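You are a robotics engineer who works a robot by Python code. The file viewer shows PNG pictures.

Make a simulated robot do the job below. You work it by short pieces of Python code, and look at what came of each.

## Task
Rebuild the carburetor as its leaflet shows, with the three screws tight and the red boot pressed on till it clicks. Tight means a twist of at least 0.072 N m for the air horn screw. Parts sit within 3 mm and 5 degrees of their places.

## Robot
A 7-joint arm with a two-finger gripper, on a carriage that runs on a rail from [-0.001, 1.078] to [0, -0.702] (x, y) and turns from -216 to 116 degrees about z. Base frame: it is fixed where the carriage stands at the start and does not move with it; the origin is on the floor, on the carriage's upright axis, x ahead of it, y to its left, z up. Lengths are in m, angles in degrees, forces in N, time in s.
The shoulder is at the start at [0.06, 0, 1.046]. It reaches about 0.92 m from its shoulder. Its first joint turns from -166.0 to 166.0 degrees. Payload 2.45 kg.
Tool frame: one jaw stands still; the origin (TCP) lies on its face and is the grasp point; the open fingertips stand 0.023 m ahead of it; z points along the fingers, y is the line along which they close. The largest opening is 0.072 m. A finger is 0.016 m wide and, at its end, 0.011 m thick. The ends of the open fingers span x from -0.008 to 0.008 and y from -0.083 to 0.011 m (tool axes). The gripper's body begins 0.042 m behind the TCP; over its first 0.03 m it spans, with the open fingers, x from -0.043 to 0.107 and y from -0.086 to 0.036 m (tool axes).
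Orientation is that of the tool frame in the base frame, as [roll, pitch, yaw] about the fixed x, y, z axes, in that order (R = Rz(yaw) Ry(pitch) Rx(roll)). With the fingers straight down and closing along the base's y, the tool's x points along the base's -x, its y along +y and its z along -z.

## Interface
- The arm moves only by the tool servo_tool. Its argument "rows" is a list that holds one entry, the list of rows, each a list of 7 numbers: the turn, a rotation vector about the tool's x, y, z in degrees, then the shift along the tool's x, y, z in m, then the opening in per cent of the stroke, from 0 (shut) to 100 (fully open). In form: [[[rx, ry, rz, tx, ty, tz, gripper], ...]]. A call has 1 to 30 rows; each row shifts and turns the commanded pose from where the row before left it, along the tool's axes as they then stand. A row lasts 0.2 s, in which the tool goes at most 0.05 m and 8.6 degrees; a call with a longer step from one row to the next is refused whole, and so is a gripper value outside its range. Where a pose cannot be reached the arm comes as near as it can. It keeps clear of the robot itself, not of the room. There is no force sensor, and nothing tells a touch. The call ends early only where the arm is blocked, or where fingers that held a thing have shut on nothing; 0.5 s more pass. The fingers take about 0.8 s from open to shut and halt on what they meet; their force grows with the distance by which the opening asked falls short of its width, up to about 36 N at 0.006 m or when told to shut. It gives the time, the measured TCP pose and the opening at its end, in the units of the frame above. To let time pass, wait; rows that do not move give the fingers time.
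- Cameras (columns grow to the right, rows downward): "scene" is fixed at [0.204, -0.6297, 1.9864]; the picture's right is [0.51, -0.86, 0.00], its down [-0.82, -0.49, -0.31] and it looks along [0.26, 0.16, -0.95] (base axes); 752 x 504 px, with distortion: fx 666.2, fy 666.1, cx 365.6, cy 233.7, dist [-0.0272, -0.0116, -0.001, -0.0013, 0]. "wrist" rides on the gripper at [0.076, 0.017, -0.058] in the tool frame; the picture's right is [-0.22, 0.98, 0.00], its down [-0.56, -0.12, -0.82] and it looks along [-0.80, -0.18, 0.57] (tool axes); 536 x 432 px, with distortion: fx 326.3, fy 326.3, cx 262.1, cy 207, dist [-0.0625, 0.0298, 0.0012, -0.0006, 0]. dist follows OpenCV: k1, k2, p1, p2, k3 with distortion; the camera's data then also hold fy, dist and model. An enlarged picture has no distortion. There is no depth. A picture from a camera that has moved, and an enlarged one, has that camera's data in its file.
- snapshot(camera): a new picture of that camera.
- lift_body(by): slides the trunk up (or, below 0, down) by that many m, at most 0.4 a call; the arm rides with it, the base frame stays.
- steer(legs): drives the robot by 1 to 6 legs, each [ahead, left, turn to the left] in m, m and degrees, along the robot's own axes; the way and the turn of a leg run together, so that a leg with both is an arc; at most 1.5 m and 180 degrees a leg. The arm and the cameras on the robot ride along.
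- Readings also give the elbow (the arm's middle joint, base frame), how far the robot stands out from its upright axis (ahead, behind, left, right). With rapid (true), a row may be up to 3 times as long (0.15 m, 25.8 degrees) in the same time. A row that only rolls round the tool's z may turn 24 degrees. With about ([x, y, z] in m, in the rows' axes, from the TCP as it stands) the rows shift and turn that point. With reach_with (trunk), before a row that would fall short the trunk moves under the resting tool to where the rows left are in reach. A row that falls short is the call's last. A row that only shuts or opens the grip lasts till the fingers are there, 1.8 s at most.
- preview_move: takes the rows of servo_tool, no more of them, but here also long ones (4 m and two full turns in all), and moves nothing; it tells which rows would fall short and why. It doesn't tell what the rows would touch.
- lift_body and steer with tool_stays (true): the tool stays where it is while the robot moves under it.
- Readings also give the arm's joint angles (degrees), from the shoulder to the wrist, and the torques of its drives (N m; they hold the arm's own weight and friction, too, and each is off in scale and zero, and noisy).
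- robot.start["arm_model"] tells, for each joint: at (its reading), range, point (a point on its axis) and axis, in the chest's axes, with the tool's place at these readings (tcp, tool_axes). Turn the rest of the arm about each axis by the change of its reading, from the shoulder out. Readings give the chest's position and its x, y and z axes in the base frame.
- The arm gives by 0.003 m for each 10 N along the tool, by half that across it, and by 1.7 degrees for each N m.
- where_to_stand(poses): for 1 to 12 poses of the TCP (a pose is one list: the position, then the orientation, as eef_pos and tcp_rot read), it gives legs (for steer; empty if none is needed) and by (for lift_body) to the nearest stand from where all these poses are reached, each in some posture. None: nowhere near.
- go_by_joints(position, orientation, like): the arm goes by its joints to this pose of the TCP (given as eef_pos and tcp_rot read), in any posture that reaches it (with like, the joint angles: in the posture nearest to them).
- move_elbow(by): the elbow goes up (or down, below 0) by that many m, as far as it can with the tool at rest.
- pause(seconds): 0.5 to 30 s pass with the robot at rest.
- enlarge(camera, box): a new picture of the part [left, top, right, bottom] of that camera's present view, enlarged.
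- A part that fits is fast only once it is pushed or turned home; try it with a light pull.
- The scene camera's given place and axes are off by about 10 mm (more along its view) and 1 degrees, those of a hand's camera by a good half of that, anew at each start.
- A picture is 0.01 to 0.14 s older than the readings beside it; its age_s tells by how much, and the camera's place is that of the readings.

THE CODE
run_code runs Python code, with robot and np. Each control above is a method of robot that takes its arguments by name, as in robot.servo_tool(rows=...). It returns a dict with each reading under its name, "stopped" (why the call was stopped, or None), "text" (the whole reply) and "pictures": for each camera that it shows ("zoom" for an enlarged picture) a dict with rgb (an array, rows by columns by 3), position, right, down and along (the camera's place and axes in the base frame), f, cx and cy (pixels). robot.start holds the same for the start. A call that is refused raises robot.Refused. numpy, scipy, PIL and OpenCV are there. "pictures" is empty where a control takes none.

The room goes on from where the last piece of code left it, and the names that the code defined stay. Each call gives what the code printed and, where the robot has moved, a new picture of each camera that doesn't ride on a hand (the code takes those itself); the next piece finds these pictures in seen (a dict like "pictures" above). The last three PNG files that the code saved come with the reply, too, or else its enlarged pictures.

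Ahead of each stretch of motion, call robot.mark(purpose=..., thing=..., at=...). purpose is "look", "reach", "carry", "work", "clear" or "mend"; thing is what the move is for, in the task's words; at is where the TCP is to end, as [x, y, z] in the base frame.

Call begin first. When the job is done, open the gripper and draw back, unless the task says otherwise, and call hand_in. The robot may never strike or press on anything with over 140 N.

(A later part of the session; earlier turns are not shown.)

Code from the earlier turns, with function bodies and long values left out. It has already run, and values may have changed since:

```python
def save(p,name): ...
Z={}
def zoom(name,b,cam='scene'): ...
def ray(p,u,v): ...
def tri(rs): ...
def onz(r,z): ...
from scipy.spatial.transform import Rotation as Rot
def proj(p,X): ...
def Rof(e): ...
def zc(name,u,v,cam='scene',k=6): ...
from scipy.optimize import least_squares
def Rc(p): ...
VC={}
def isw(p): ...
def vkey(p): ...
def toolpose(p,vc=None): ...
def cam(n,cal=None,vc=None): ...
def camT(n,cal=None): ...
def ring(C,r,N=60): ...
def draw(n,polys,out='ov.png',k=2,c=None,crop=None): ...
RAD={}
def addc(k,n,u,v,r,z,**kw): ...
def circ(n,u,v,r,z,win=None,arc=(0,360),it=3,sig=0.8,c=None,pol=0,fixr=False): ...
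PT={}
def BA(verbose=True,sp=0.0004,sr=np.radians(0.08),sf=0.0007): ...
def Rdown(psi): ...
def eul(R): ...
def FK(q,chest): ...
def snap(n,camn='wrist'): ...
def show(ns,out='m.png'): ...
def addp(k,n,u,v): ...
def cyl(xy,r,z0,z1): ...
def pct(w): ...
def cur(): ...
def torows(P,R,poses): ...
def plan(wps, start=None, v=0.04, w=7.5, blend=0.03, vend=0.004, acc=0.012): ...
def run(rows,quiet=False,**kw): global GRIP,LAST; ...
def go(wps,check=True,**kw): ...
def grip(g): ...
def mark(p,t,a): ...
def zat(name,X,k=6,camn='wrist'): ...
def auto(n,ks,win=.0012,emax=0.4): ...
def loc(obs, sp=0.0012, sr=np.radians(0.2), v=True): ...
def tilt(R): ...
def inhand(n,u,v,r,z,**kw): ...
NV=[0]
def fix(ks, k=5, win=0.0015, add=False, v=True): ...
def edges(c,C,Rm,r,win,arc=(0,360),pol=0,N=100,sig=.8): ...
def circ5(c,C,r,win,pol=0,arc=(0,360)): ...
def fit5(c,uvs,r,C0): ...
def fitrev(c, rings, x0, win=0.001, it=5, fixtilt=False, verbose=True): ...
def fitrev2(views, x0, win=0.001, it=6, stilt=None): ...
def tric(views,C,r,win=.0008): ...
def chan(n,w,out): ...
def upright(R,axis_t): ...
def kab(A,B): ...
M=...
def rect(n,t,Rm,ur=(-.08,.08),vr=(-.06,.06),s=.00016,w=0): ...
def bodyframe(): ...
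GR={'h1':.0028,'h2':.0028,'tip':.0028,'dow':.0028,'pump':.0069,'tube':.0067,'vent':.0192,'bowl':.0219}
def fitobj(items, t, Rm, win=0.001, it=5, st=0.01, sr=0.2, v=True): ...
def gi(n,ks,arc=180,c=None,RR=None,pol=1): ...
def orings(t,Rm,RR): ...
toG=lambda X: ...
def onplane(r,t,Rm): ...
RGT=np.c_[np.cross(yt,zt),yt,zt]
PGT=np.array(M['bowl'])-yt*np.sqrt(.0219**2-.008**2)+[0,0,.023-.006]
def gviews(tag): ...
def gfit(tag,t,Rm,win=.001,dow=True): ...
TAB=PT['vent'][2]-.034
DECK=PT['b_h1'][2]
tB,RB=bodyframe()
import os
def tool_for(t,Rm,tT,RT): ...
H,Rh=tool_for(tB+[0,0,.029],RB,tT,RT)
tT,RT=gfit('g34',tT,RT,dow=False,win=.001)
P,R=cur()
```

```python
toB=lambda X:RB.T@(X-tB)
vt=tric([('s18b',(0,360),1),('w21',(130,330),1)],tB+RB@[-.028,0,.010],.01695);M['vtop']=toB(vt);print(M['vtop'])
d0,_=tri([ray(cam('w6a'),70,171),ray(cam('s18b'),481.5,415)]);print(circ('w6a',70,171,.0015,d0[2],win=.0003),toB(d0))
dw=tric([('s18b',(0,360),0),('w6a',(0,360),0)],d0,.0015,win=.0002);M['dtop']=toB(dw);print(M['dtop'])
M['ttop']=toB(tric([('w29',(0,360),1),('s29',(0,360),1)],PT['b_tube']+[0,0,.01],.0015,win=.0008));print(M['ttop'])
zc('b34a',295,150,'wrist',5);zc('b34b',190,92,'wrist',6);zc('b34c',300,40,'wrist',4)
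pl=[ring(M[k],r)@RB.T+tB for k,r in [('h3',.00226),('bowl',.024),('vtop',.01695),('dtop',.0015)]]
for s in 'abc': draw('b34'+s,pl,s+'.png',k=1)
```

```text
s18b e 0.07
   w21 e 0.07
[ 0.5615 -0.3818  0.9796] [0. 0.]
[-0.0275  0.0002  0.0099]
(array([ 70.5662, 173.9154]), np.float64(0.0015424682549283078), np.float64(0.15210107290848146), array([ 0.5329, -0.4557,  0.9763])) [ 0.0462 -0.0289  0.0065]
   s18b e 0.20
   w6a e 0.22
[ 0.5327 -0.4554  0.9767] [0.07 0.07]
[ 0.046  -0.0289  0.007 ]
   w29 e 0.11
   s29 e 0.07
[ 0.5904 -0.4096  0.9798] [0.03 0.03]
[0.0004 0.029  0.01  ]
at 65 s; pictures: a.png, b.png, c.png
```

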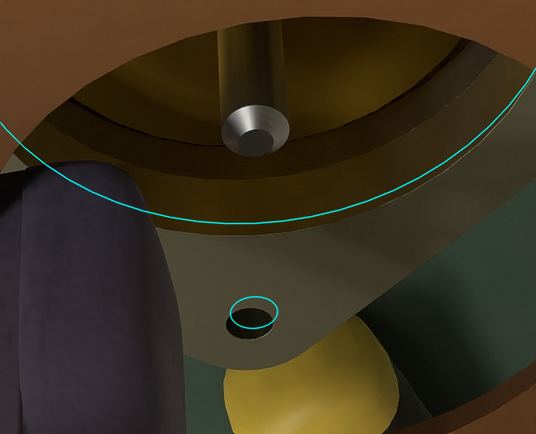

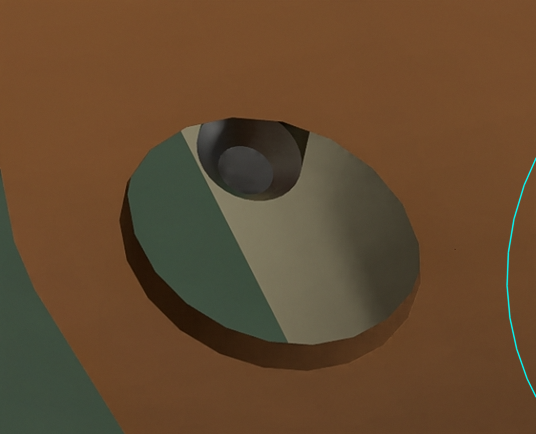

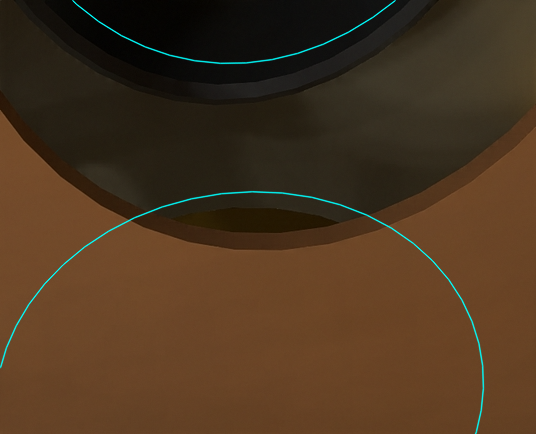

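```python
r0,e=tri([ray(cam('w23'),262,378),ray(cam('s29'),329,318.5)]);rod=tric([('s29',(0,360),0),('w23',(0,360),0)],r0,.0013,win=.0002);M['rtop']=toB(rod);print(toB(r0),M['rtop'])
f0,e=tri([ray(cam('W27'),122,77),ray(cam('s29'),483,290.5)]);M['ftop']=toB(f0);print(M['ftop'],e)
uv1=circ('b34a',249,323,.00226,DECK,win=.0004)[0];uv2=circ('b34b',245,170,.0013,rod[2],win=.0002)[0];uv3=circ('b34a',255,141,.0013,f0[2],win=.0002)[0]
P,R=loc([('b34a',*uv1,PT['b_h3']),('b34b',*uv2,rod)])
a,b,c=[camT('b34'+s) for s in 'abc']
items=[(a,np.array(M['h3']),.00226,180,0),(a,np.array(M['bowl']),.024,(-15,55),0),(b,M['rtop'],.0013,180,0),(c,M['vtop'],.01695,(-35,45),1),(c,np.array(M['bowl']),.024,(165,195),0)]
tb_,Rb_=fitobj(items,R.T@(tB-P),R.T@RB,win=.0005,sr=.001)
print('gasket in body',Rb_.T@(tT-tb_)*1000,np.degrees(Rot.from_matrix(Rb_.T@RT).as_rotvec()))
P,R=tool_for(tB,RB,tb_,Rb_);print(P,tilt(R),cur()[0],toB(onz(ray(cam('b34a'),*uv3),f0[2])))
OUT=np.array([[-.0610,-.0309,0],[-.001,-.0429,0],[.048,-.03515,0]])
draw('s34',orings(P+R@tT,R@RT,GR)+[ring(M['tip'],.007)@(R@RT).T+P+R@tT,OUT@(R@RT).T+P+R@tT],'a.png',k=2,crop=(180,220,660,470))
```

```text
s29 e 0.21
   w23 e 0.19
[ 0.5301 -0.4097  0.9929] [0.54 0.54]
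[ 0.0007 -0.0314  0.0229] [ 0.0004 -0.0313  0.0231]
[0.0293 0.0004 0.0116] [np.float64(5.916326336565363e-06), np.float64(5.916326336181052e-06)]
loc [ 0.0716 -0.214  -0.6026] [0.5377 0.0322 0.7421] res 0.76
obj [0.0265 0.0242 0.0466] d [-1.8506 -0.766   2.3193] [-0.2381 -0.6936 -0.4825] [(-0.01, 0.03), (-0.0, 0.04), (0.06, 0.12), (-0.21, 0.21), (-0.04, 0.04)]
gasket in body [-0.2545  2.0374 29.9415] [-0.6085  1.4148  0.0745]
[ 0.543  -0.4404  1.0161] [-1.6382  1.3916 98.9949] [ 0.5425 -0.442   1.014 ] [ 0.0309 -0.0004  0.0116]
at 65 s; pictures: a.png
```

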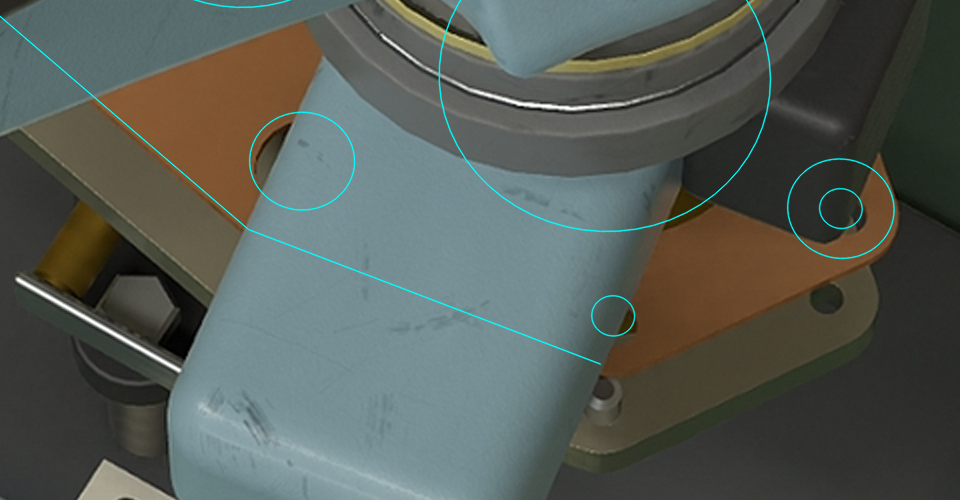

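```python
def fithand(items,x0=None,win=.001,it=5,sp=.0015,sr=np.radians(.2)):
    # items: (picture, centre, frame, r, arc, pol); wrist pictures: base frame; scene pictures: tool frame
    p=robot.snapshot(camera='wrist')['pictures']['wrist'];key=vkey(p);x=np.zeros(6) if x0 is None else np.array(x0,float)
    def geo(x,i):
        n,C,Rm=i[:3]
        if isw(Z[n]): return cam(n,None,{vkey(Z[n]):x}),C,Rm
        P,R=toolpose(p,{key:x});return cam(n),P+R@C,R@Rm
    for k in range(it):
        Ds=[]
        for i in items:
            c,C,Rm=geo(x,i);D,px=edges(c,C,Rm,i[3],max(win,2.5*np.linalg.norm(C-c['position'])/c['f']),i[4],i[5],N=24)
            Ds.append((D@np.c_[c['right'],c['down'],c['along']],np.hypot(px*.4,.00006)))
        def res(x,sep=False):
            o=[]
            for i,(Dc,px) in zip(items,Ds):
                c,C,Rm=geo(x,i);D=Dc@np.c_[c['right'],c['down'],c['along']].T;nn=Rm[:,2];s=((C-c['position'])@nn)/(D@nn)
                e=(np.linalg.norm(c['position']+D*s[:,None]-C,axis=1)-i[3])
                o.append(e*1000 if sep else .4*(e/px)/(1+(e/px/1.5)**2)**.25)
            return o if sep else np.concatenate(o+[x[:3]/sp,x[3:]/sr])
        f=least_squares(res,x,x_scale=[1e-4]*3+[.001]*3);x=f.x;win*=.65
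    VC[key]=x;print('hand',x[:3]*1000,np.degrees(x[3:]),[(round(float(np.median(o)),2),round(float(np.median(np.abs(o))),2)) for o in res(x,True)])
    return toolpose(p)
B=lambda k:tB+RB@np.array(M[k]);G=lambda k:tT+RT@np.array(M[k])
items=[('b34a',B('h3'),RB,.00226,(0,360),1),('b34a',B('bowl'),RB,.024,(-15,55),0),('b34c',B('vtop'),RB,.01695,(-35,45),1),('b34c',B('bowl'),RB,.024,(165,195),0),
 ('s34',G('tip'),RT,.0028,(-60,40),1),('s34',G('tip'),RT,.007,(-20,45),-1),('s34',G('pump'),RT,.0069,(170,210),1)]
P,R=fithand(items,[0,.0016,.0003,0,0,0])
def gin(P,R): print('in body',RB.T@(P+R@tT-tB)*1000,np.degrees(Rot.from_matrix(RB.T@R@RT).as_rotvec()))
gin(P,R);print(toB(onz(ray(cam('b34a'),*uv3),f0[2])),toB(onz(ray(cam('b34b'),*uv2),rod[2])))
print(toB(tri([ray(cam('b34a'),*uv3),ray(cam('s29'),483,290.5)])[0]),toB(tri([ray(cam('b34b'),*uv2),ray(cam('s29'),329,318.5)])[0]))
draw('s34',orings(P+R@tT,R@RT,GR)+[ring(M['tip'],.007)@(R@RT).T+P+R@tT,OUT@(R@RT).T+P+R@tT],'a.png',k=2,crop=(180,220,660,470))
pl=[ring(M[k],r)@RB.T+tB for k,r in [('h3',.00226),('bowl',.024),('vtop',.01695)]];draw('b34a',pl,'b.png',k=1);draw('b34c',pl,'c.png',k=1)
```

```text
hand [ 0.5027  1.126  -0.5589] [-0.1285 -0.0409 -0.099 ] [(0.01, 0.03), (-0.05, 0.05), (0.02, 0.02), (-0.02, 0.03), (0.06, 0.07), (0.07, 0.07), (0.04, 0.04)]
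in body [ 0.4764  2.253  27.3231] [-0.1866  0.1127 -0.2744]
[0.0303 0.0001 0.0116] [-0.0012 -0.0302  0.0231]
[0.0295 0.0001 0.0125] [ 0.0001 -0.0308  0.0213]
at 65 s; pictures: a.png, b.png, c.png
```

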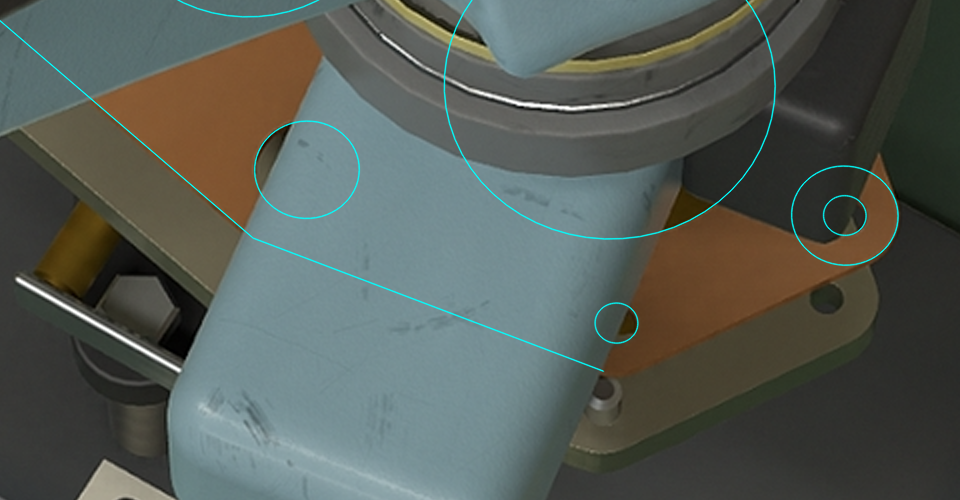

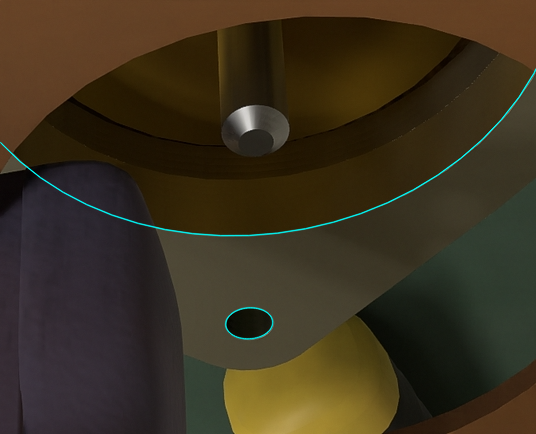

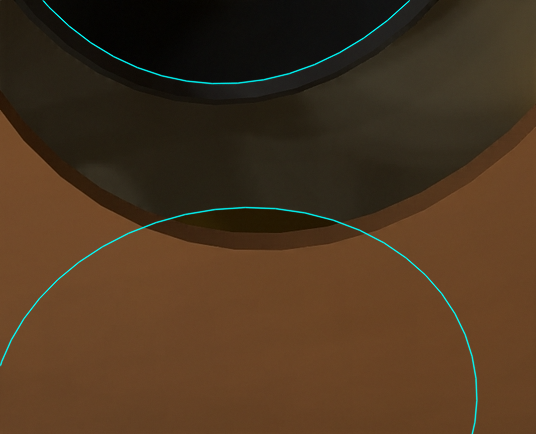

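```python
M['dow']=[.046,-.029,0]
H,Rh=tool_for(tB+RB@[.0002,0,.014],RB,tT,RT);mark('carry','gasket',H-[0,0,.007])
go([(H+[0,0,.007],Rh,None,.004),(H,Rh,None,.004)],vend=.002)
def gcheck(tag):
    global tT,RT
    gviews('g'+tag);tT,RT=gfit('g'+tag,tT,RT,dow=False,win=.0005)
    zat('b'+tag+'a',B('h3')+[0,.008,0],5);zat('b'+tag+'c',tB+[0,.007,.005],3.5);zc('s'+tag,362,193);snap('W'+tag)
gcheck('35')
pl=[ring(M[k],r)@RB.T+tB for k,r in [('h3',.00226),('bowl',.024),('vtop',.01695),('ttop',.0015),('dtop',.0015)]];draw('b35a',pl,'b.png',k=1);draw('b35c',pl,'c.png',k=1)
```

```text
4 rows t 66.5 [0.5386, -0.4404, 1.002] [-178.8, -0.3, 99.0] open 0.0163 q [0.9, 29.4, -10.9, 105.5, -7.4, 54.6, 51.1] tau [0.91, -19.79, -1.26, -6.81, -0.07, 0.24, 0.07]
obj [0.0273 0.0255 0.0166] d [-0.0107  0.0085  0.0076] [-0.0164  0.0006 -0.0005] [(0.02, 0.02), (0.02, 0.03), (0.03, 0.03), (0.02, 0.02), (0.01, 0.03)]
at 67 s; pictures: scene, W35.png, b.png, c.png
```

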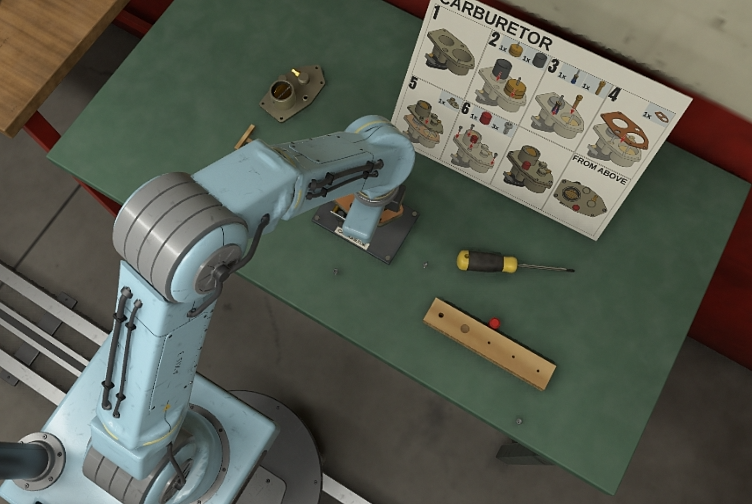

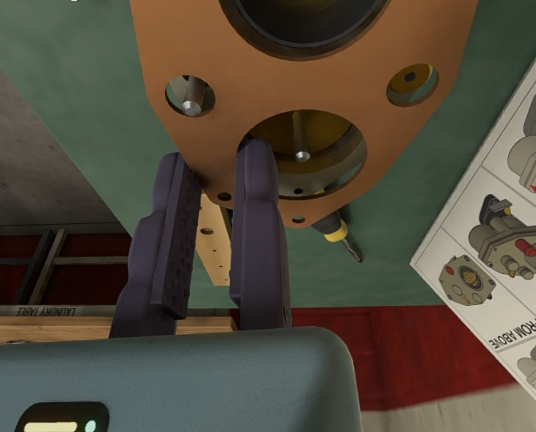

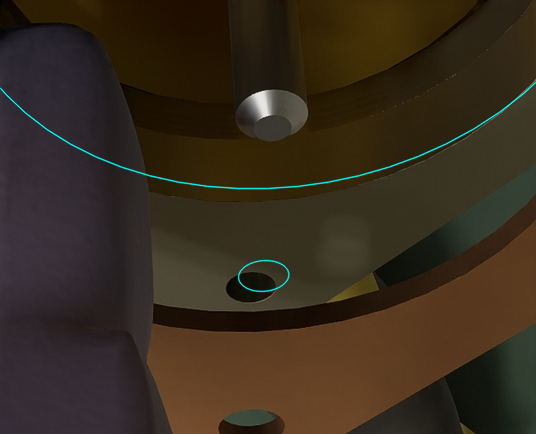

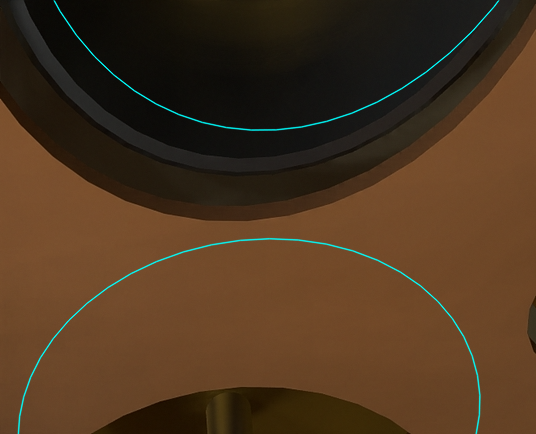

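```python
zc('b35t',411,80,'wrist',6);ut=proj(cam('b35t'),onz(ray(cam('W35'),409,76),B('ttop')[2]))[0]
P,R=loc([('b35a',251,287,B('h3')),('b35t',*ut,B('ttop'))])
items=[('b35a',B('h3'),RB,.00226,(0,360),1),('b35a',B('bowl'),RB,.024,(-15,55),0),('b35c',B('vtop'),RB,.01695,(-50,60),1),('b35t',B('ttop'),RB,.0015,(0,360),1),
 ('s35',G('tip'),RT,.0028,(-60,40),1),('s35',G('tip'),RT,.007,(-20,45),-1),('s35',G('pump'),RT,.0069,(170,210),1)]
P,R=fithand(items,VC[vkey(Z['b35a'])]);gin(P,R)
print(toB(tri([ray(cam('b35a'),272,127),ray(cam('s29'),483,290.5)])[0]),toB(tri([ray(cam('W35'),190.5,110),ray(cam('s29'),329,318.5)])[0]))
draw('s35',orings(P+R@tT,R@RT,GR)+[ring(M['tip'],.007)@(R@RT).T+P+R@tT,OUT@(R@RT).T+P+R@tT],'a.png',k=2,crop=(180,220,660,470))
```

```text
loc [1.173  2.1224 0.4686] [ 0.1382 -0.0357 -0.2328] res 0.42
hand [1.0746 2.1408 0.2987] [-0.0726 -0.1089 -0.0448] [(-0.0, 0.02), (-0.04, 0.04), (0.01, 0.02), (0.0, 0.02), (0.03, 0.03), (0.01, 0.04), (0.03, 0.03)]
in body [ 0.0005 -0.8808 15.0923] [ 0.0464 -0.1082  0.1437]
[0.0295 0.0001 0.0125] [-0.0001 -0.0307  0.0209]
at 67 s; pictures: b35t.png, a.png
```

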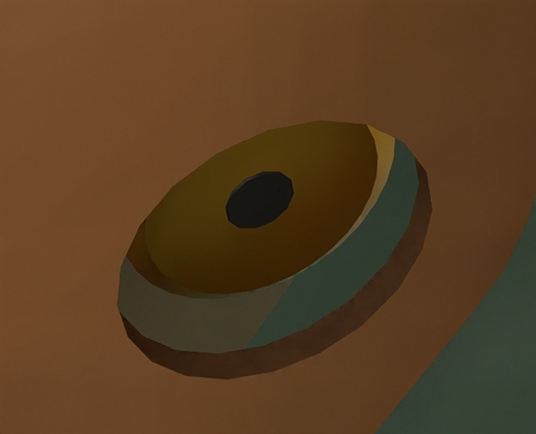

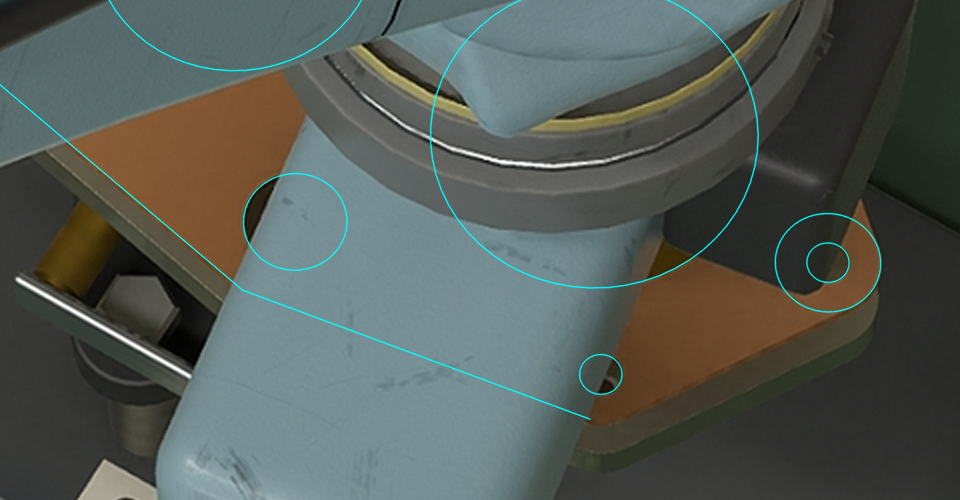

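```python
H,Rh=tool_for(tB+RB@[.0002,0,.0068],RB,tT,RT);mark('carry','gasket',H)
go([(H+[0,0,.0072],Rh,None,.0015),(H,Rh,None,.002)],vend=.001,blend=.0005)
gcheck('36');print(cur()[0],H)
```

```text
5 rows t 67.8 [0.5401, -0.4419, 0.9948] [-178.8, -0.3, 99.0] open 0.0163 q [1.0, 30.2, -10.8, 105.7, -6.8, 53.4, 51.3] tau [1.43, -18.79, -1.36, -6.59, -0.16, 0.14, 0.01]
obj [0.0273 0.0255 0.0167] d [ 0.0277 -0.0295  0.1086] [-0.2235  0.0157 -0.1208] [(0.02, 0.05), (0.01, 0.04), (-0.02, 0.04), (-0.25, 0.25), (-0.0, 0.04)]
[ 0.5416 -0.4413  0.9941] [ 0.5407 -0.4404  0.9936]
at 68 s; pictures: scene, b36c.png, s36.png, W36.png
```

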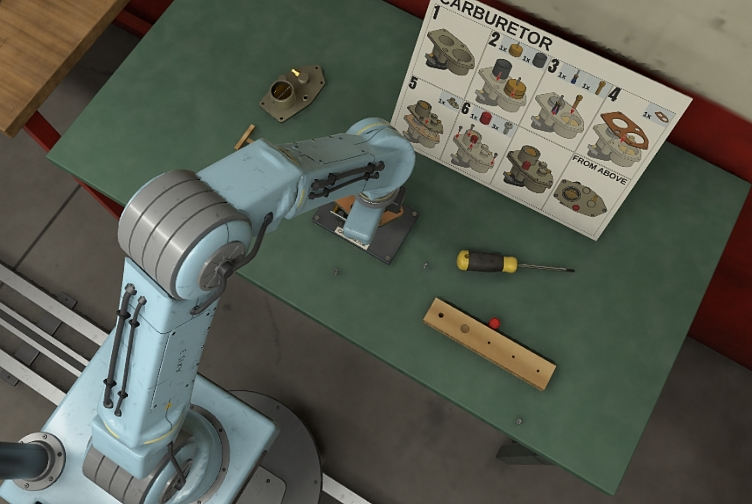

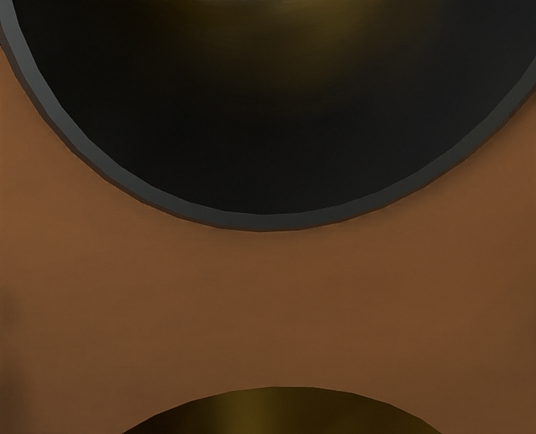

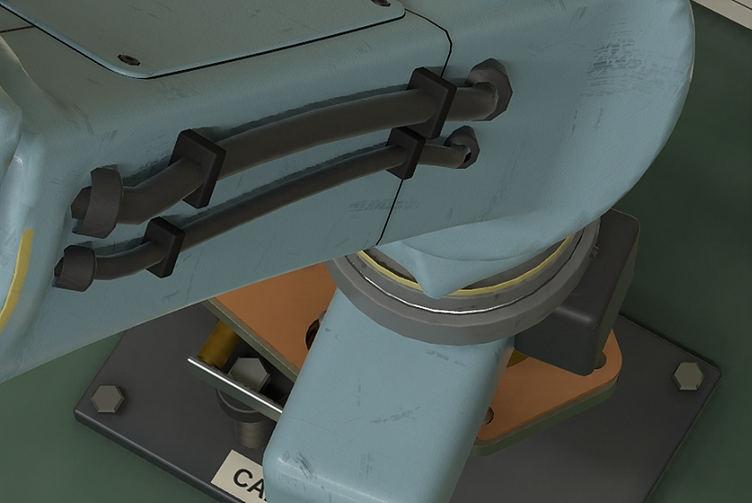

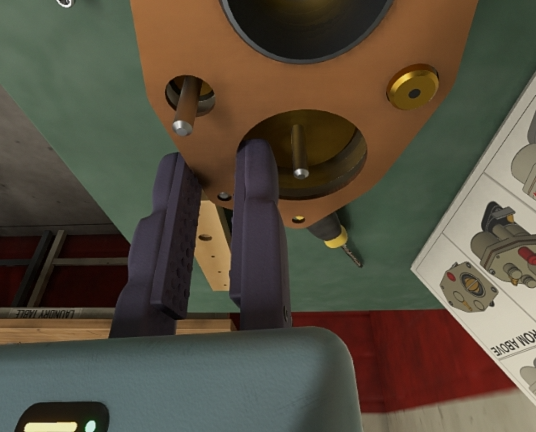

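```python
P,R=cur();mark('clear','gasket',P+R@[0,.0012,0])
run([[0,0,0,0,.0003,0,pct(.023)],[0,0,0,0,.0009,0,pct(.023)]])
zc('s37',362,193);snap('W37');zc('w37',260,185,'wrist',4);
```

```text
2 rows t 68.9 [0.542, -0.4409, 0.9932] [-178.8, -0.3, 99.0] open 0.0223 q [0.9, 30.4, -10.8, 105.5, -6.8, 53.5, 51.3] tau [0.87, -20.17, -1.14, -6.87, -0.14, 0.29, 0.04]
at 69 s; pictures: scene, s37.png, W37.png, w37.png
```

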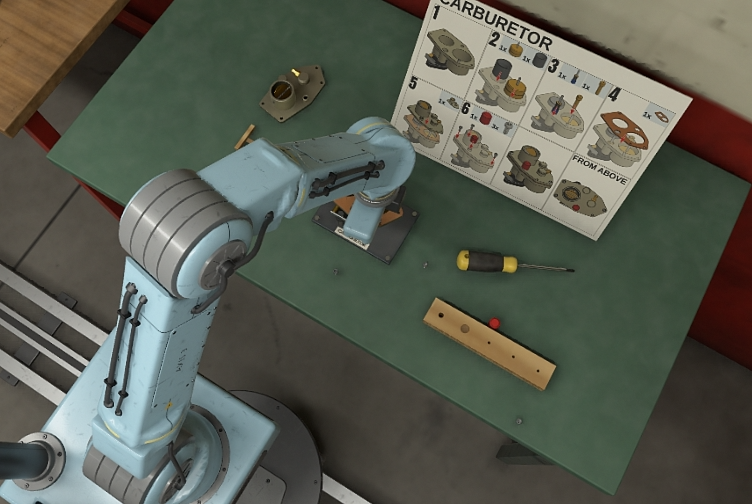

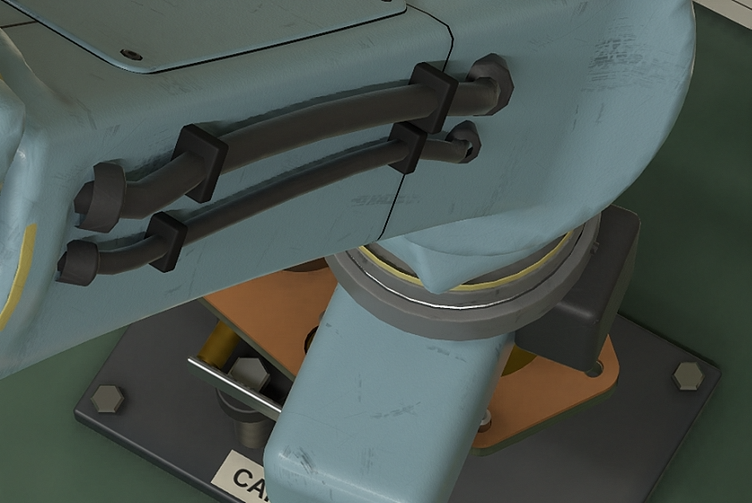

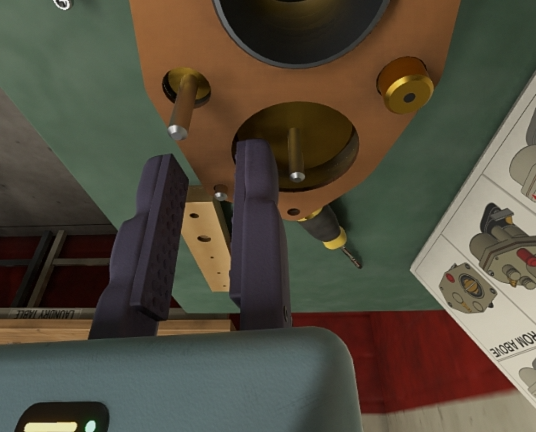

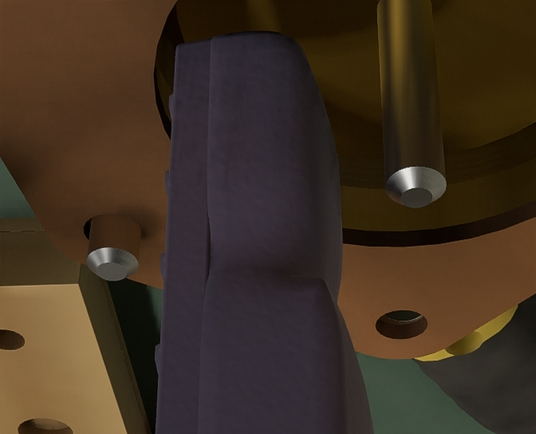

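```python
ks=['h1','h2','tip','dow'];tH,RH=kab([M[k] for k in ks],[PT['h_'+k] for k in ks]);print(tH,RH,TAB)
HR={k:.00285 for k in ks}
C=tH+RH@M['vent'];o,d=ray(cam('horn'),287,237);s_=np.linalg.lstsq(d[:2,None],(C-o)[:2],rcond=None)[0][0];print(o+d*s_,C)
top=o+d*s_;top[:2]=C[:2]
print(circ('S_horn',*proj(cam('S_horn'),top)[0],.0195,top[2],win=.0012,pol=1))
pl=[ring(top,.0195),ring(top-[0,0,.001],.022),ring(C,.022),ring(tH+RH@M['pump']+[0,0,.007],.003),ring(tH+RH@M['bowl']+[0,0,.012],.010),ring(tH+RH@M['tube']+[0,0,.008],.009)]
draw('w3d',pl+orings(tH,RH,HR),'a.png');draw('horn',pl+orings(tH,RH,HR),'b.png',k=1)
```

```text
rms mm 0.03280179192274932
[ 0.7115 -0.162   0.8658] [[ 0.9843  0.1763  0.    ]
 [-0.1763  0.9843  0.    ]
 [-0.     -0.      1.    ]] 0.8599346997994423
[ 0.6841 -0.1572  0.8993] [ 0.6839 -0.1571  0.8658]
(array([308.1218, 235.8799]), np.float64(0.019254256445274717), np.float64(0.08497199605906747), array([ 0.684 , -0.1572,  0.8993]))
at 69 s; pictures: a.png, b.png
```

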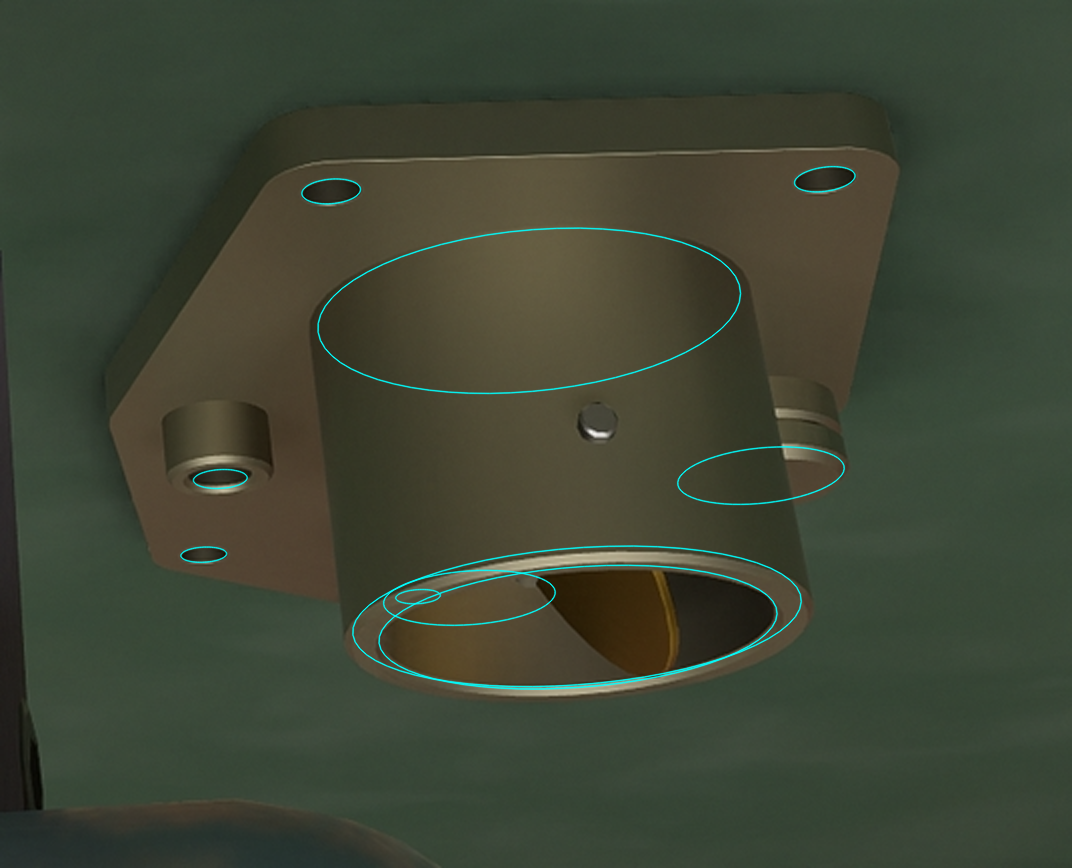

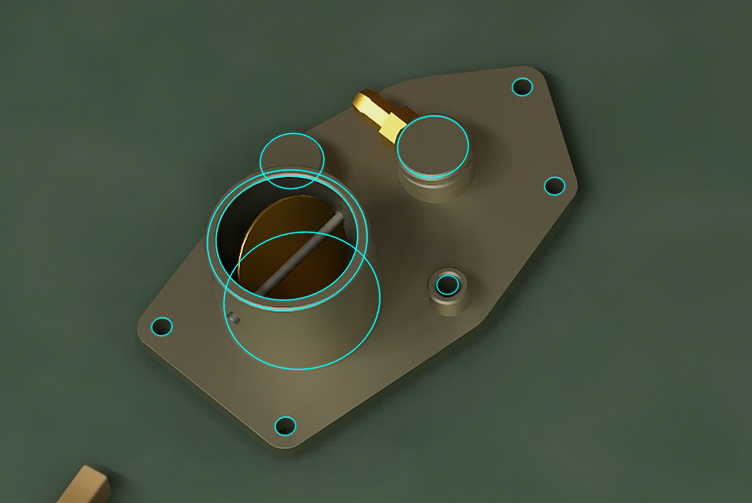

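```python
RHT=np.c_[[-1.,0,0],[0,1.,0],[0,0,-1.]];PHT=np.array([-.028,.0228,.010+.023])
Rg=RH@RHT;Pg=tH+RH@PHT;H=Pg+Rg@[0,.004,-.030];P,R=cur();print(Pg,eul(Rg));mark('reach','air horn',Pg)
go([(P+[.001,0,.036],None,None),([.60,-.30,1.03],Rdown(135),pct(.06)),(H+[0,0,.03],Rg,None),(H,Rg,None)],blend=.04)
snap('W38');zc('s38',362,193);print(cur())
draw('W38',orings(tH,RH,HR)+[ring(tH+RH@[-.028,0,.034],.01925)],'a.png')
```

```text
[ 0.688  -0.1347  0.8988] [np.float64(-179.9992803822619), np.float64(-0.0009538428563946959), np.float64(169.8448469470414)]
15 rows t 72.4 [0.6892, -0.1319, 0.929] [179.6, 0.1, 169.5] open 0.0599 q [-16.9, 58.4, 7.6, 59.4, -27.5, 73.4, 14.1] tau [1.21, -29.42, 0.79, -7.69, -0.11, 0.19, 0.08]
(array([ 0.6898, -0.1333,  0.9301]), array([[-0.9839,  0.1785,  0.0029],
       [ 0.1785,  0.9839,  0.0055],
       [-0.0019,  0.0059, -1.    ]]))
at 72 s; pictures: scene, W38.png, s38.png, a.png
```

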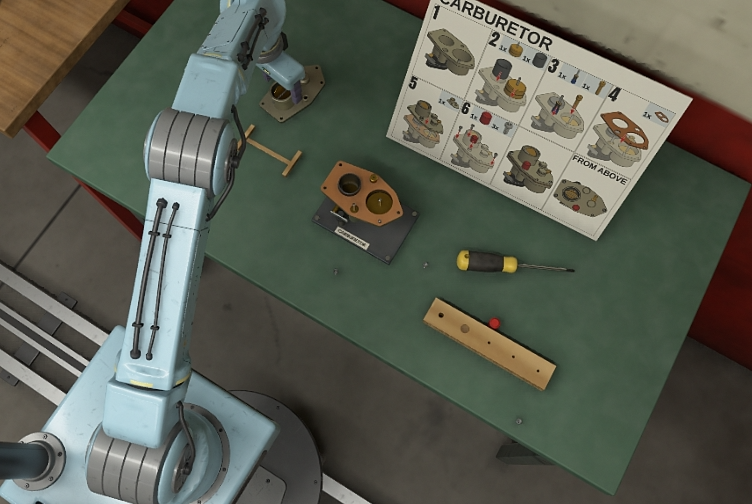

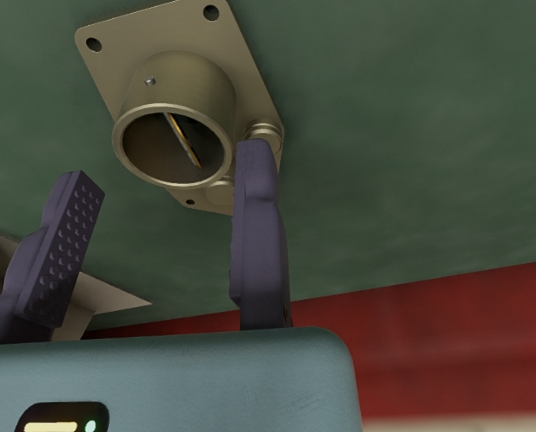

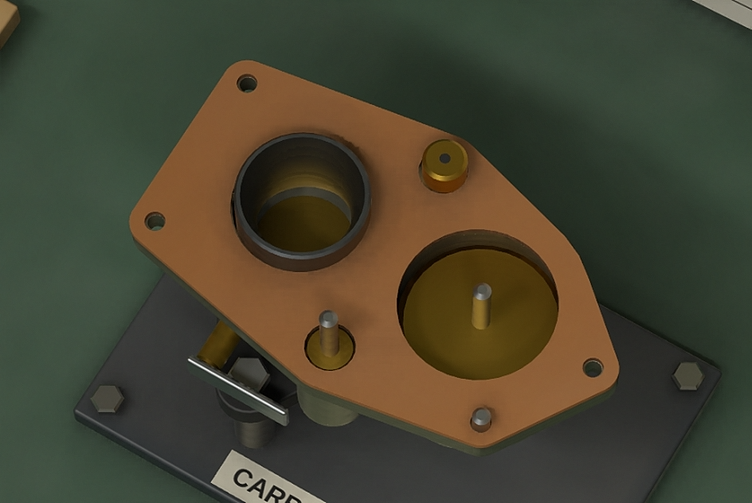

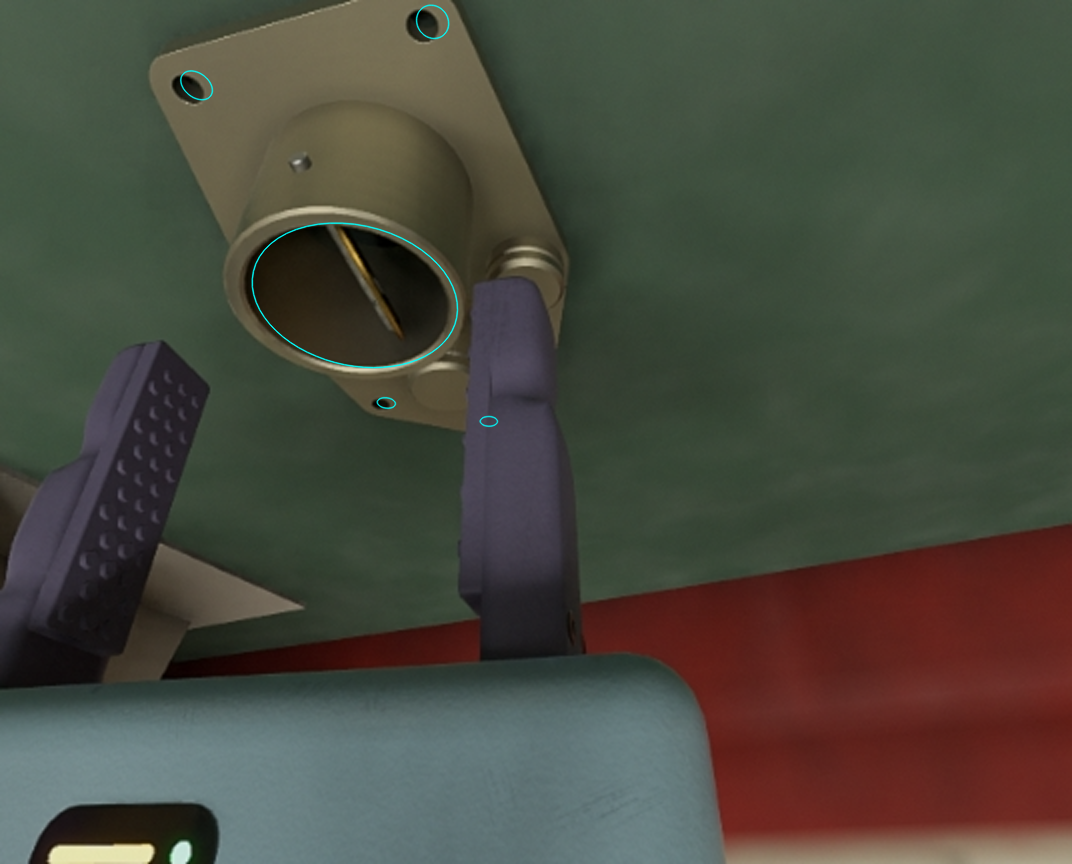

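```python
RAD.update(h_h1=.00285,h_h2=.00285,h_dow=.00285)
P,R=fix(['h_h1','h_h2','h_dow'],add=True);print(R.T@(Pg-P))
M['htop']=[-.028,0,.034];zat('h38',tH+RH@M['htop'],3.5)
ht=tric([('h38',(0,360),1),('S_horn',(0,360),1),('w3d',(0,360),1)],tH+RH@M['htop'],.01925);print(RH.T@(ht-tH))
T=Pg+Rg@[0,.0006,0]
go([(T+Rg@[0,.002,-.022],Rg,None,.01),(T+Rg@[0,.0012,-.005],Rg,pct(.054),.008),(T,Rg,None,.004)])
grip(pct(.036))
def hviews(tag,t,Rm):
    p=robot.snapshot(camera='wrist')['pictures']['wrist'];c=camT(p)
    for k,kk in [('h1',6),('h2',6),('htop',3)]: zc(tag+k,*proj(c,t+Rm@M[k])[0],'wrist',kk)
def hfit(tag,t,Rm,win=.001):
    it=[(camT(tag+k),np.array(M[k],float),r,arc,1) for k,r,arc in [('h1',.00285,180),('h2',.00285,180),('htop',.01925,(100,350))]]
    t,Rm=fitobj(it,t,Rm,win=win);print('grasp point in tool',(t+Rm@PHT)*1000,np.degrees(Rot.from_matrix(Rm@RHT).as_rotvec()));return t,Rm
RT=RHT.T.copy();tT=-RT@PHT
hviews('h39',tT,RT);tT,RT=hfit('h39',tT,RT,.002)
snap('W39');draw('W39',orings(tT,RT,{'h1':.00285,'h2':.00285,'htop':.01925}),'a.png',c=camT('W39'))
for f in ['h39h1','h39h2','h39htop','W39','h38']: os.remove(f+'.png')
```

```text
h_h1 r 0.00288 e 0.10 [ 0.03 -2.09  0.  ] 
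h_h2 r 0.00288 e 0.11 [ 0.03 -0.25  0.  ] 
h_dow r 0.00284 e 0.18 [0.03 0.18 0.  ] 
loc [ 0.0524  1.8695 -0.3912] [-0.0404 -0.0243 -0.0338] res 0.42
[ 0.0014 -0.0037  0.0309]
   h38 e 0.27
   S_horn e 0.09
   w3d e 0.55
[ 0.684  -0.1571  0.8991] [0.07 0.06 0.02]
[-0.0279  0.      0.0333]
5 rows t 73.6 [0.6875, -0.135, 0.8981] [-179.9, -0.3, 169.6] open 0.0553 q [-16.7, 60.7, 7.5, 60.4, -26.7, 70.1, 15.3] tau [1.04, -29.7, 0.73, -7.88, -0.13, 0.17, 0.07]
1 rows t 74.4 [0.6874, -0.1351, 0.8982] [-179.8, -0.3, 169.6] open 0.0448 q [-16.7, 60.7, 7.4, 60.4, -26.7, 70.1, 15.3] tau [1.1, -29.19, 1.22, -8.24, -0.1, 0.41, 0.0]
obj [-0.0279 -0.0231  0.0338] d [ 0.1043 -0.2909  0.8222] [0.5104 0.3042 0.6175] [(0.04, 0.04), (0.06, 0.06), (0.02, 0.12)]
grasp point in tool [-0.3197  0.3023  0.8805] [0.5104 0.3042 0.6175]
at 74 s; pictures: scene, a.png
```

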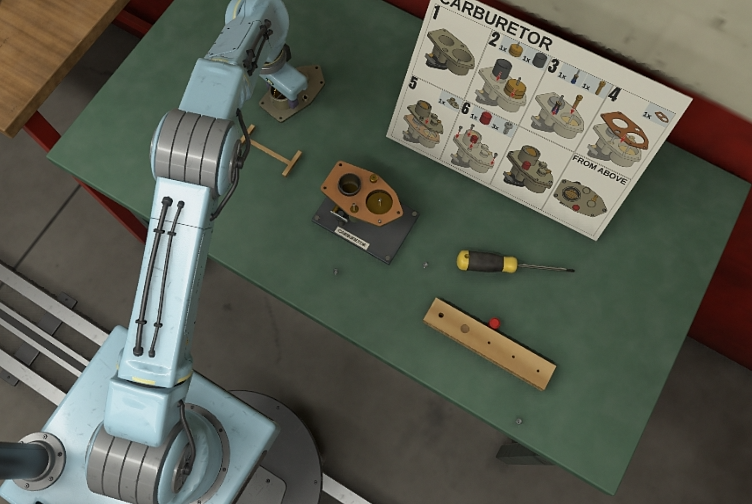

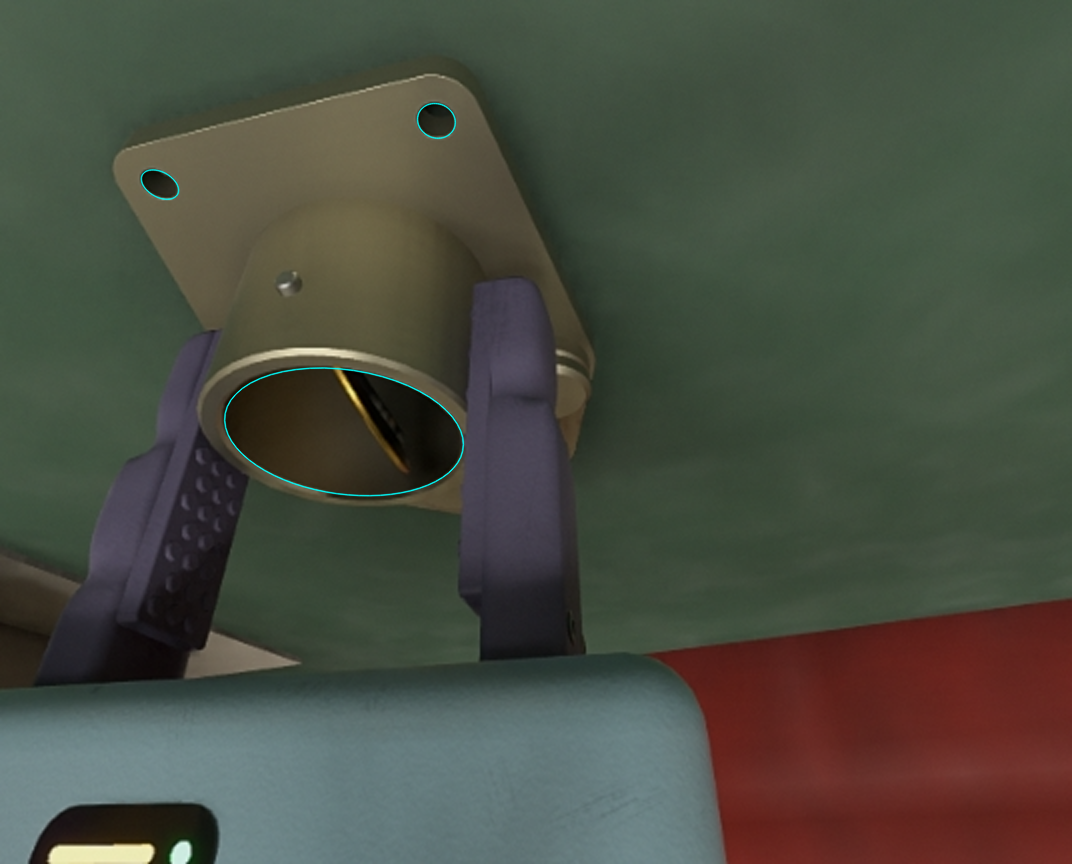

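```python
M['htop']=[-.028,0,.0333]
tT,RT=hfit('h39',tT,RT)
P,R=cur();H,Rh=tool_for(tB+[0,0,.032],RB,tT,RT);mark('carry','air horn',H-[0,0,.024])
go([(P+[0,0,.008],None,None,.004)])
hviews('h40',tT,RT);t2,R2=hfit('h40',tT,RT)
assert np.linalg.norm(t2-tT)<.001 and Rot.from_matrix(R2@RT.T).magnitude()<.02
go([(P+[-.012,-.008,.07],Rdown(164),None),(H+[.02,.085,.02],Rdown(110),None),(H+[0,0,.014],Rh,None),(H,Rh,None)],blend=.04,v=.028,acc=.007,w=7)
hviews('h41',t2,R2);tT,RT=hfit('h41',t2,R2)
P,R=cur();snap('W41');zc('s41',362,193)
draw('s41',orings(P+R@tT,R@RT,HR),'a.png',k=1)
```

```text
obj [-0.0275 -0.0223  0.0326] d [ 0.4102  0.7861 -1.2714] [-0.7395 -0.4444 -0.3926] [(0.02, 0.02), (0.04, 0.04), (0.01, 0.03)]
grasp point in tool [ 0.5045  0.4723 -0.4734] [-0.2304 -0.1379  0.2248]
2 rows t 75.3 [0.6878, -0.1354, 0.9062] [-179.8, -0.3, 169.6] open 0.0448 q [-16.8, 59.9, 7.3, 60.4, -26.9, 71.0, 15.0] tau [1.03, -30.86, 0.56, -8.99, -0.36, 0.24, 0.07]
obj [-0.0275 -0.0223  0.0326] d [-0.0161  0.0018  0.0152] [-0.0084  0.0045 -0.0085] [(0.03, 0.03), (0.04, 0.04), (0.01, 0.03)]
grasp point in tool [ 0.4892  0.4651 -0.4638] [-0.2388 -0.1333  0.2164]
17 rows t 79.1 [0.5816, -0.3808, 1.0356] [-179.6, -0.1, 90.2] open 0.0448 q [-7.6, 30.9, -13.5, 95.8, -8.8, 63.9, 63.4] tau [0.38, -22.9, -1.32, -7.99, -0.17, 0.23, 0.1]
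obj [-0.0275 -0.0223  0.0326] d [ 0.0374 -0.0105  0.005 ] [ 0.0388  0.0276 -0.0008] [(0.07, 0.07), (0.06, 0.06), (-0.0, 0.03)]
grasp point in tool [ 0.5109  0.4766 -0.4568] [-0.1999 -0.1058  0.2156]
at 79 s; pictures: scene, W41.png, s41.png, a.png
```

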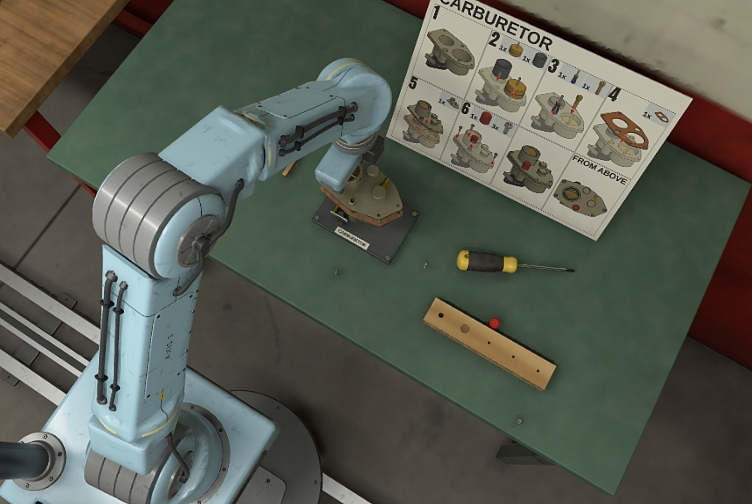

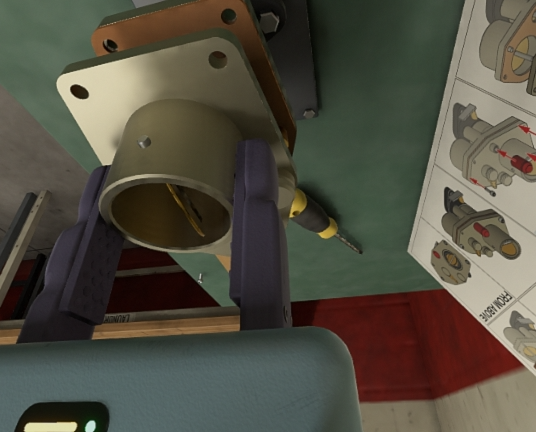

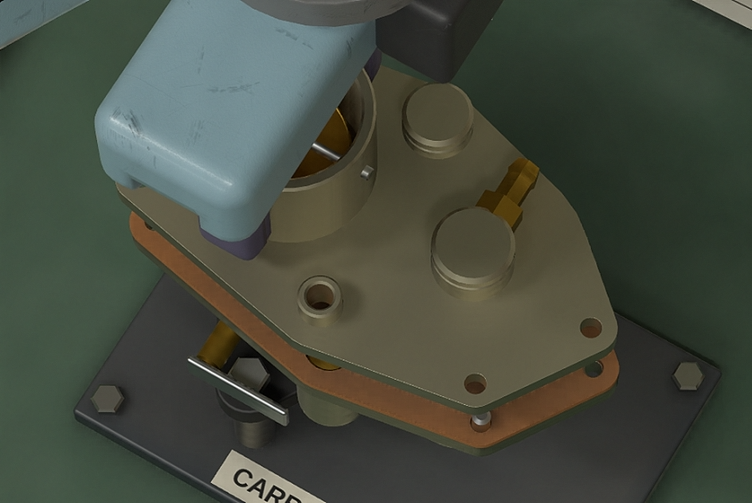

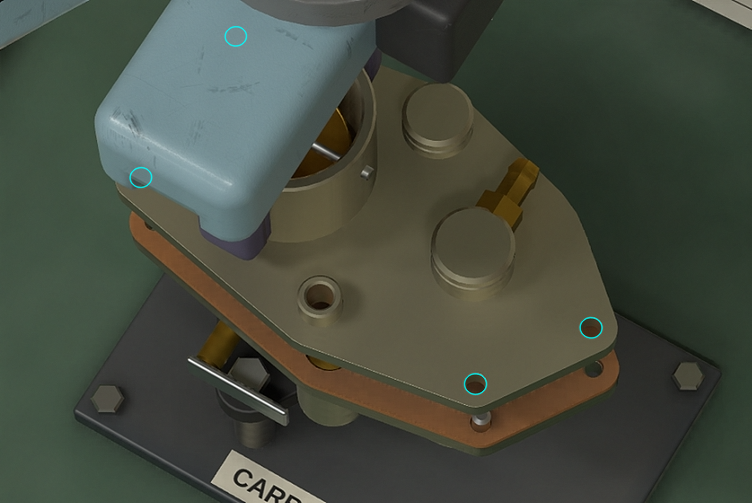

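```python
tg,Rg_=fitobj(gi('s38',['h1','h2','tip','bowl'])+gi('s38',['pump'],arc=100),tB+[0,0,.002],RB,win=.0004,st=np.array([.001,.001,1e-6]),sr=np.array([1e-5,1e-5,.05]))
PT['G1']=tg+Rg_@M['h1'];PT['G2']=tg+Rg_@M['h2'];RAD['G1']=RAD['G2']=.00283
M['boss']=[0,-.031,.007];print(circ('S_horn',*proj(cam('S_horn'),tH+RH@M['boss'])[0],.0034,tH[2]+.007,win=.0006,pol=1),tH+RH@M['boss'])
bs=tric([('S_horn',(0,360),1),('w3d',(0,360),1)],tH+RH@M['boss'],.0033);print(RH.T@(bs-tH));M['boss'][2]=(bs-tH)[2]
def hcheck(tag):
    P,R=fix(['G2','G1'],k=6);n2,n1='v%d'%(NV[0]-1),'v%d'%NV[0]
    G=lambda k:tT+RT@np.array(M[k])
    items=[(n2,PT['G2'],RB,.00283,(0,360),1),(n1,PT['G1'],RB,.00283,(0,360),1),('s'+tag,G('tip'),RT,.00285,(0,360),0),('s'+tag,G('dow'),RT,.00285,(0,360),0),('s'+tag,G('boss'),RT,.0033,(0,360),1)]
    P,R=fithand(items,VC[vkey(Z[n1])],win=.0007);gin(P,R)
    it=[(cam('h'+tag+k),np.array(M[k],float),r,arc,1) for k,r,arc in [('h1',.00285,180),('h2',.00285,180),('htop',.01925,(100,350))]]+[(cam('s'+tag),np.array(M[k],float),r,180,0) for k,r in [('tip',.00285),('dow',.00285),('boss',.0033)]]
    t,Rm=fitobj(it,P+R@tT,R@RT,win=.0004);print('joint',toB(t)*1000,np.degrees(Rot.from_matrix(RB.T@Rm).as_rotvec()));return P,R,t,Rm
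P,R,t,Rm=hcheck('41')
```

```text
obj [ 0.5611 -0.4094  0.9718] d [-0.3291 -0.0606  0.    ] [ 0.     -0.      0.0493] [(0.05, 0.05), (0.02, 0.03), (0.01, 0.04), (0.01, 0.02), (0.04, 0.04)]
(array([451.2508, 278.4687]), np.float64(0.003568051763100349), np.float64(0.06705343058925928), array([ 0.7059, -0.1927,  0.8728])) [ 0.706  -0.1926  0.8728]
   S_horn e 0.77
   w3d e 0.68
[ 0.7063 -0.1925  0.8723] [0.1 0.1]
[ 0.0002 -0.0309  0.0065]
G2 r 0.00286 e 0.11 [-0.29 -0.28  0.  ] 
G1 r 0.00286 e 0.16 [-0.07 -0.    0.  ] 
loc [ 0.2226  0.1564 -0.2859] [ 0.0005 -0.0124 -0.0027] res 0.02
hand [ 0.2267  0.049  -0.4521] [ 0.0277  0.0573 -0.0586] [(0.02, 0.02), (0.01, 0.02), (0.02, 0.03), (-0.01, 0.02), (0.34, 0.34)]
in body [-1.2313 -1.4772 32.508 ] [-0.2178  0.0125 -0.0619]
obj [ 0.5599 -0.4081  1.0023] d [0.0029 0.0097 0.0034] [ 0.0108  0.0139 -0.0099] [(0.07, 0.07), (0.06, 0.06), (0.0, 0.04), (0.01, 0.03), (0.0, 0.02), (0.36, 0.36)]
joint [-1.241  -1.4743 32.5113] [-0.2317  0.0234 -0.0717]
at 79 s; pictures: 446_zoom.png, 448_zoom.png
```

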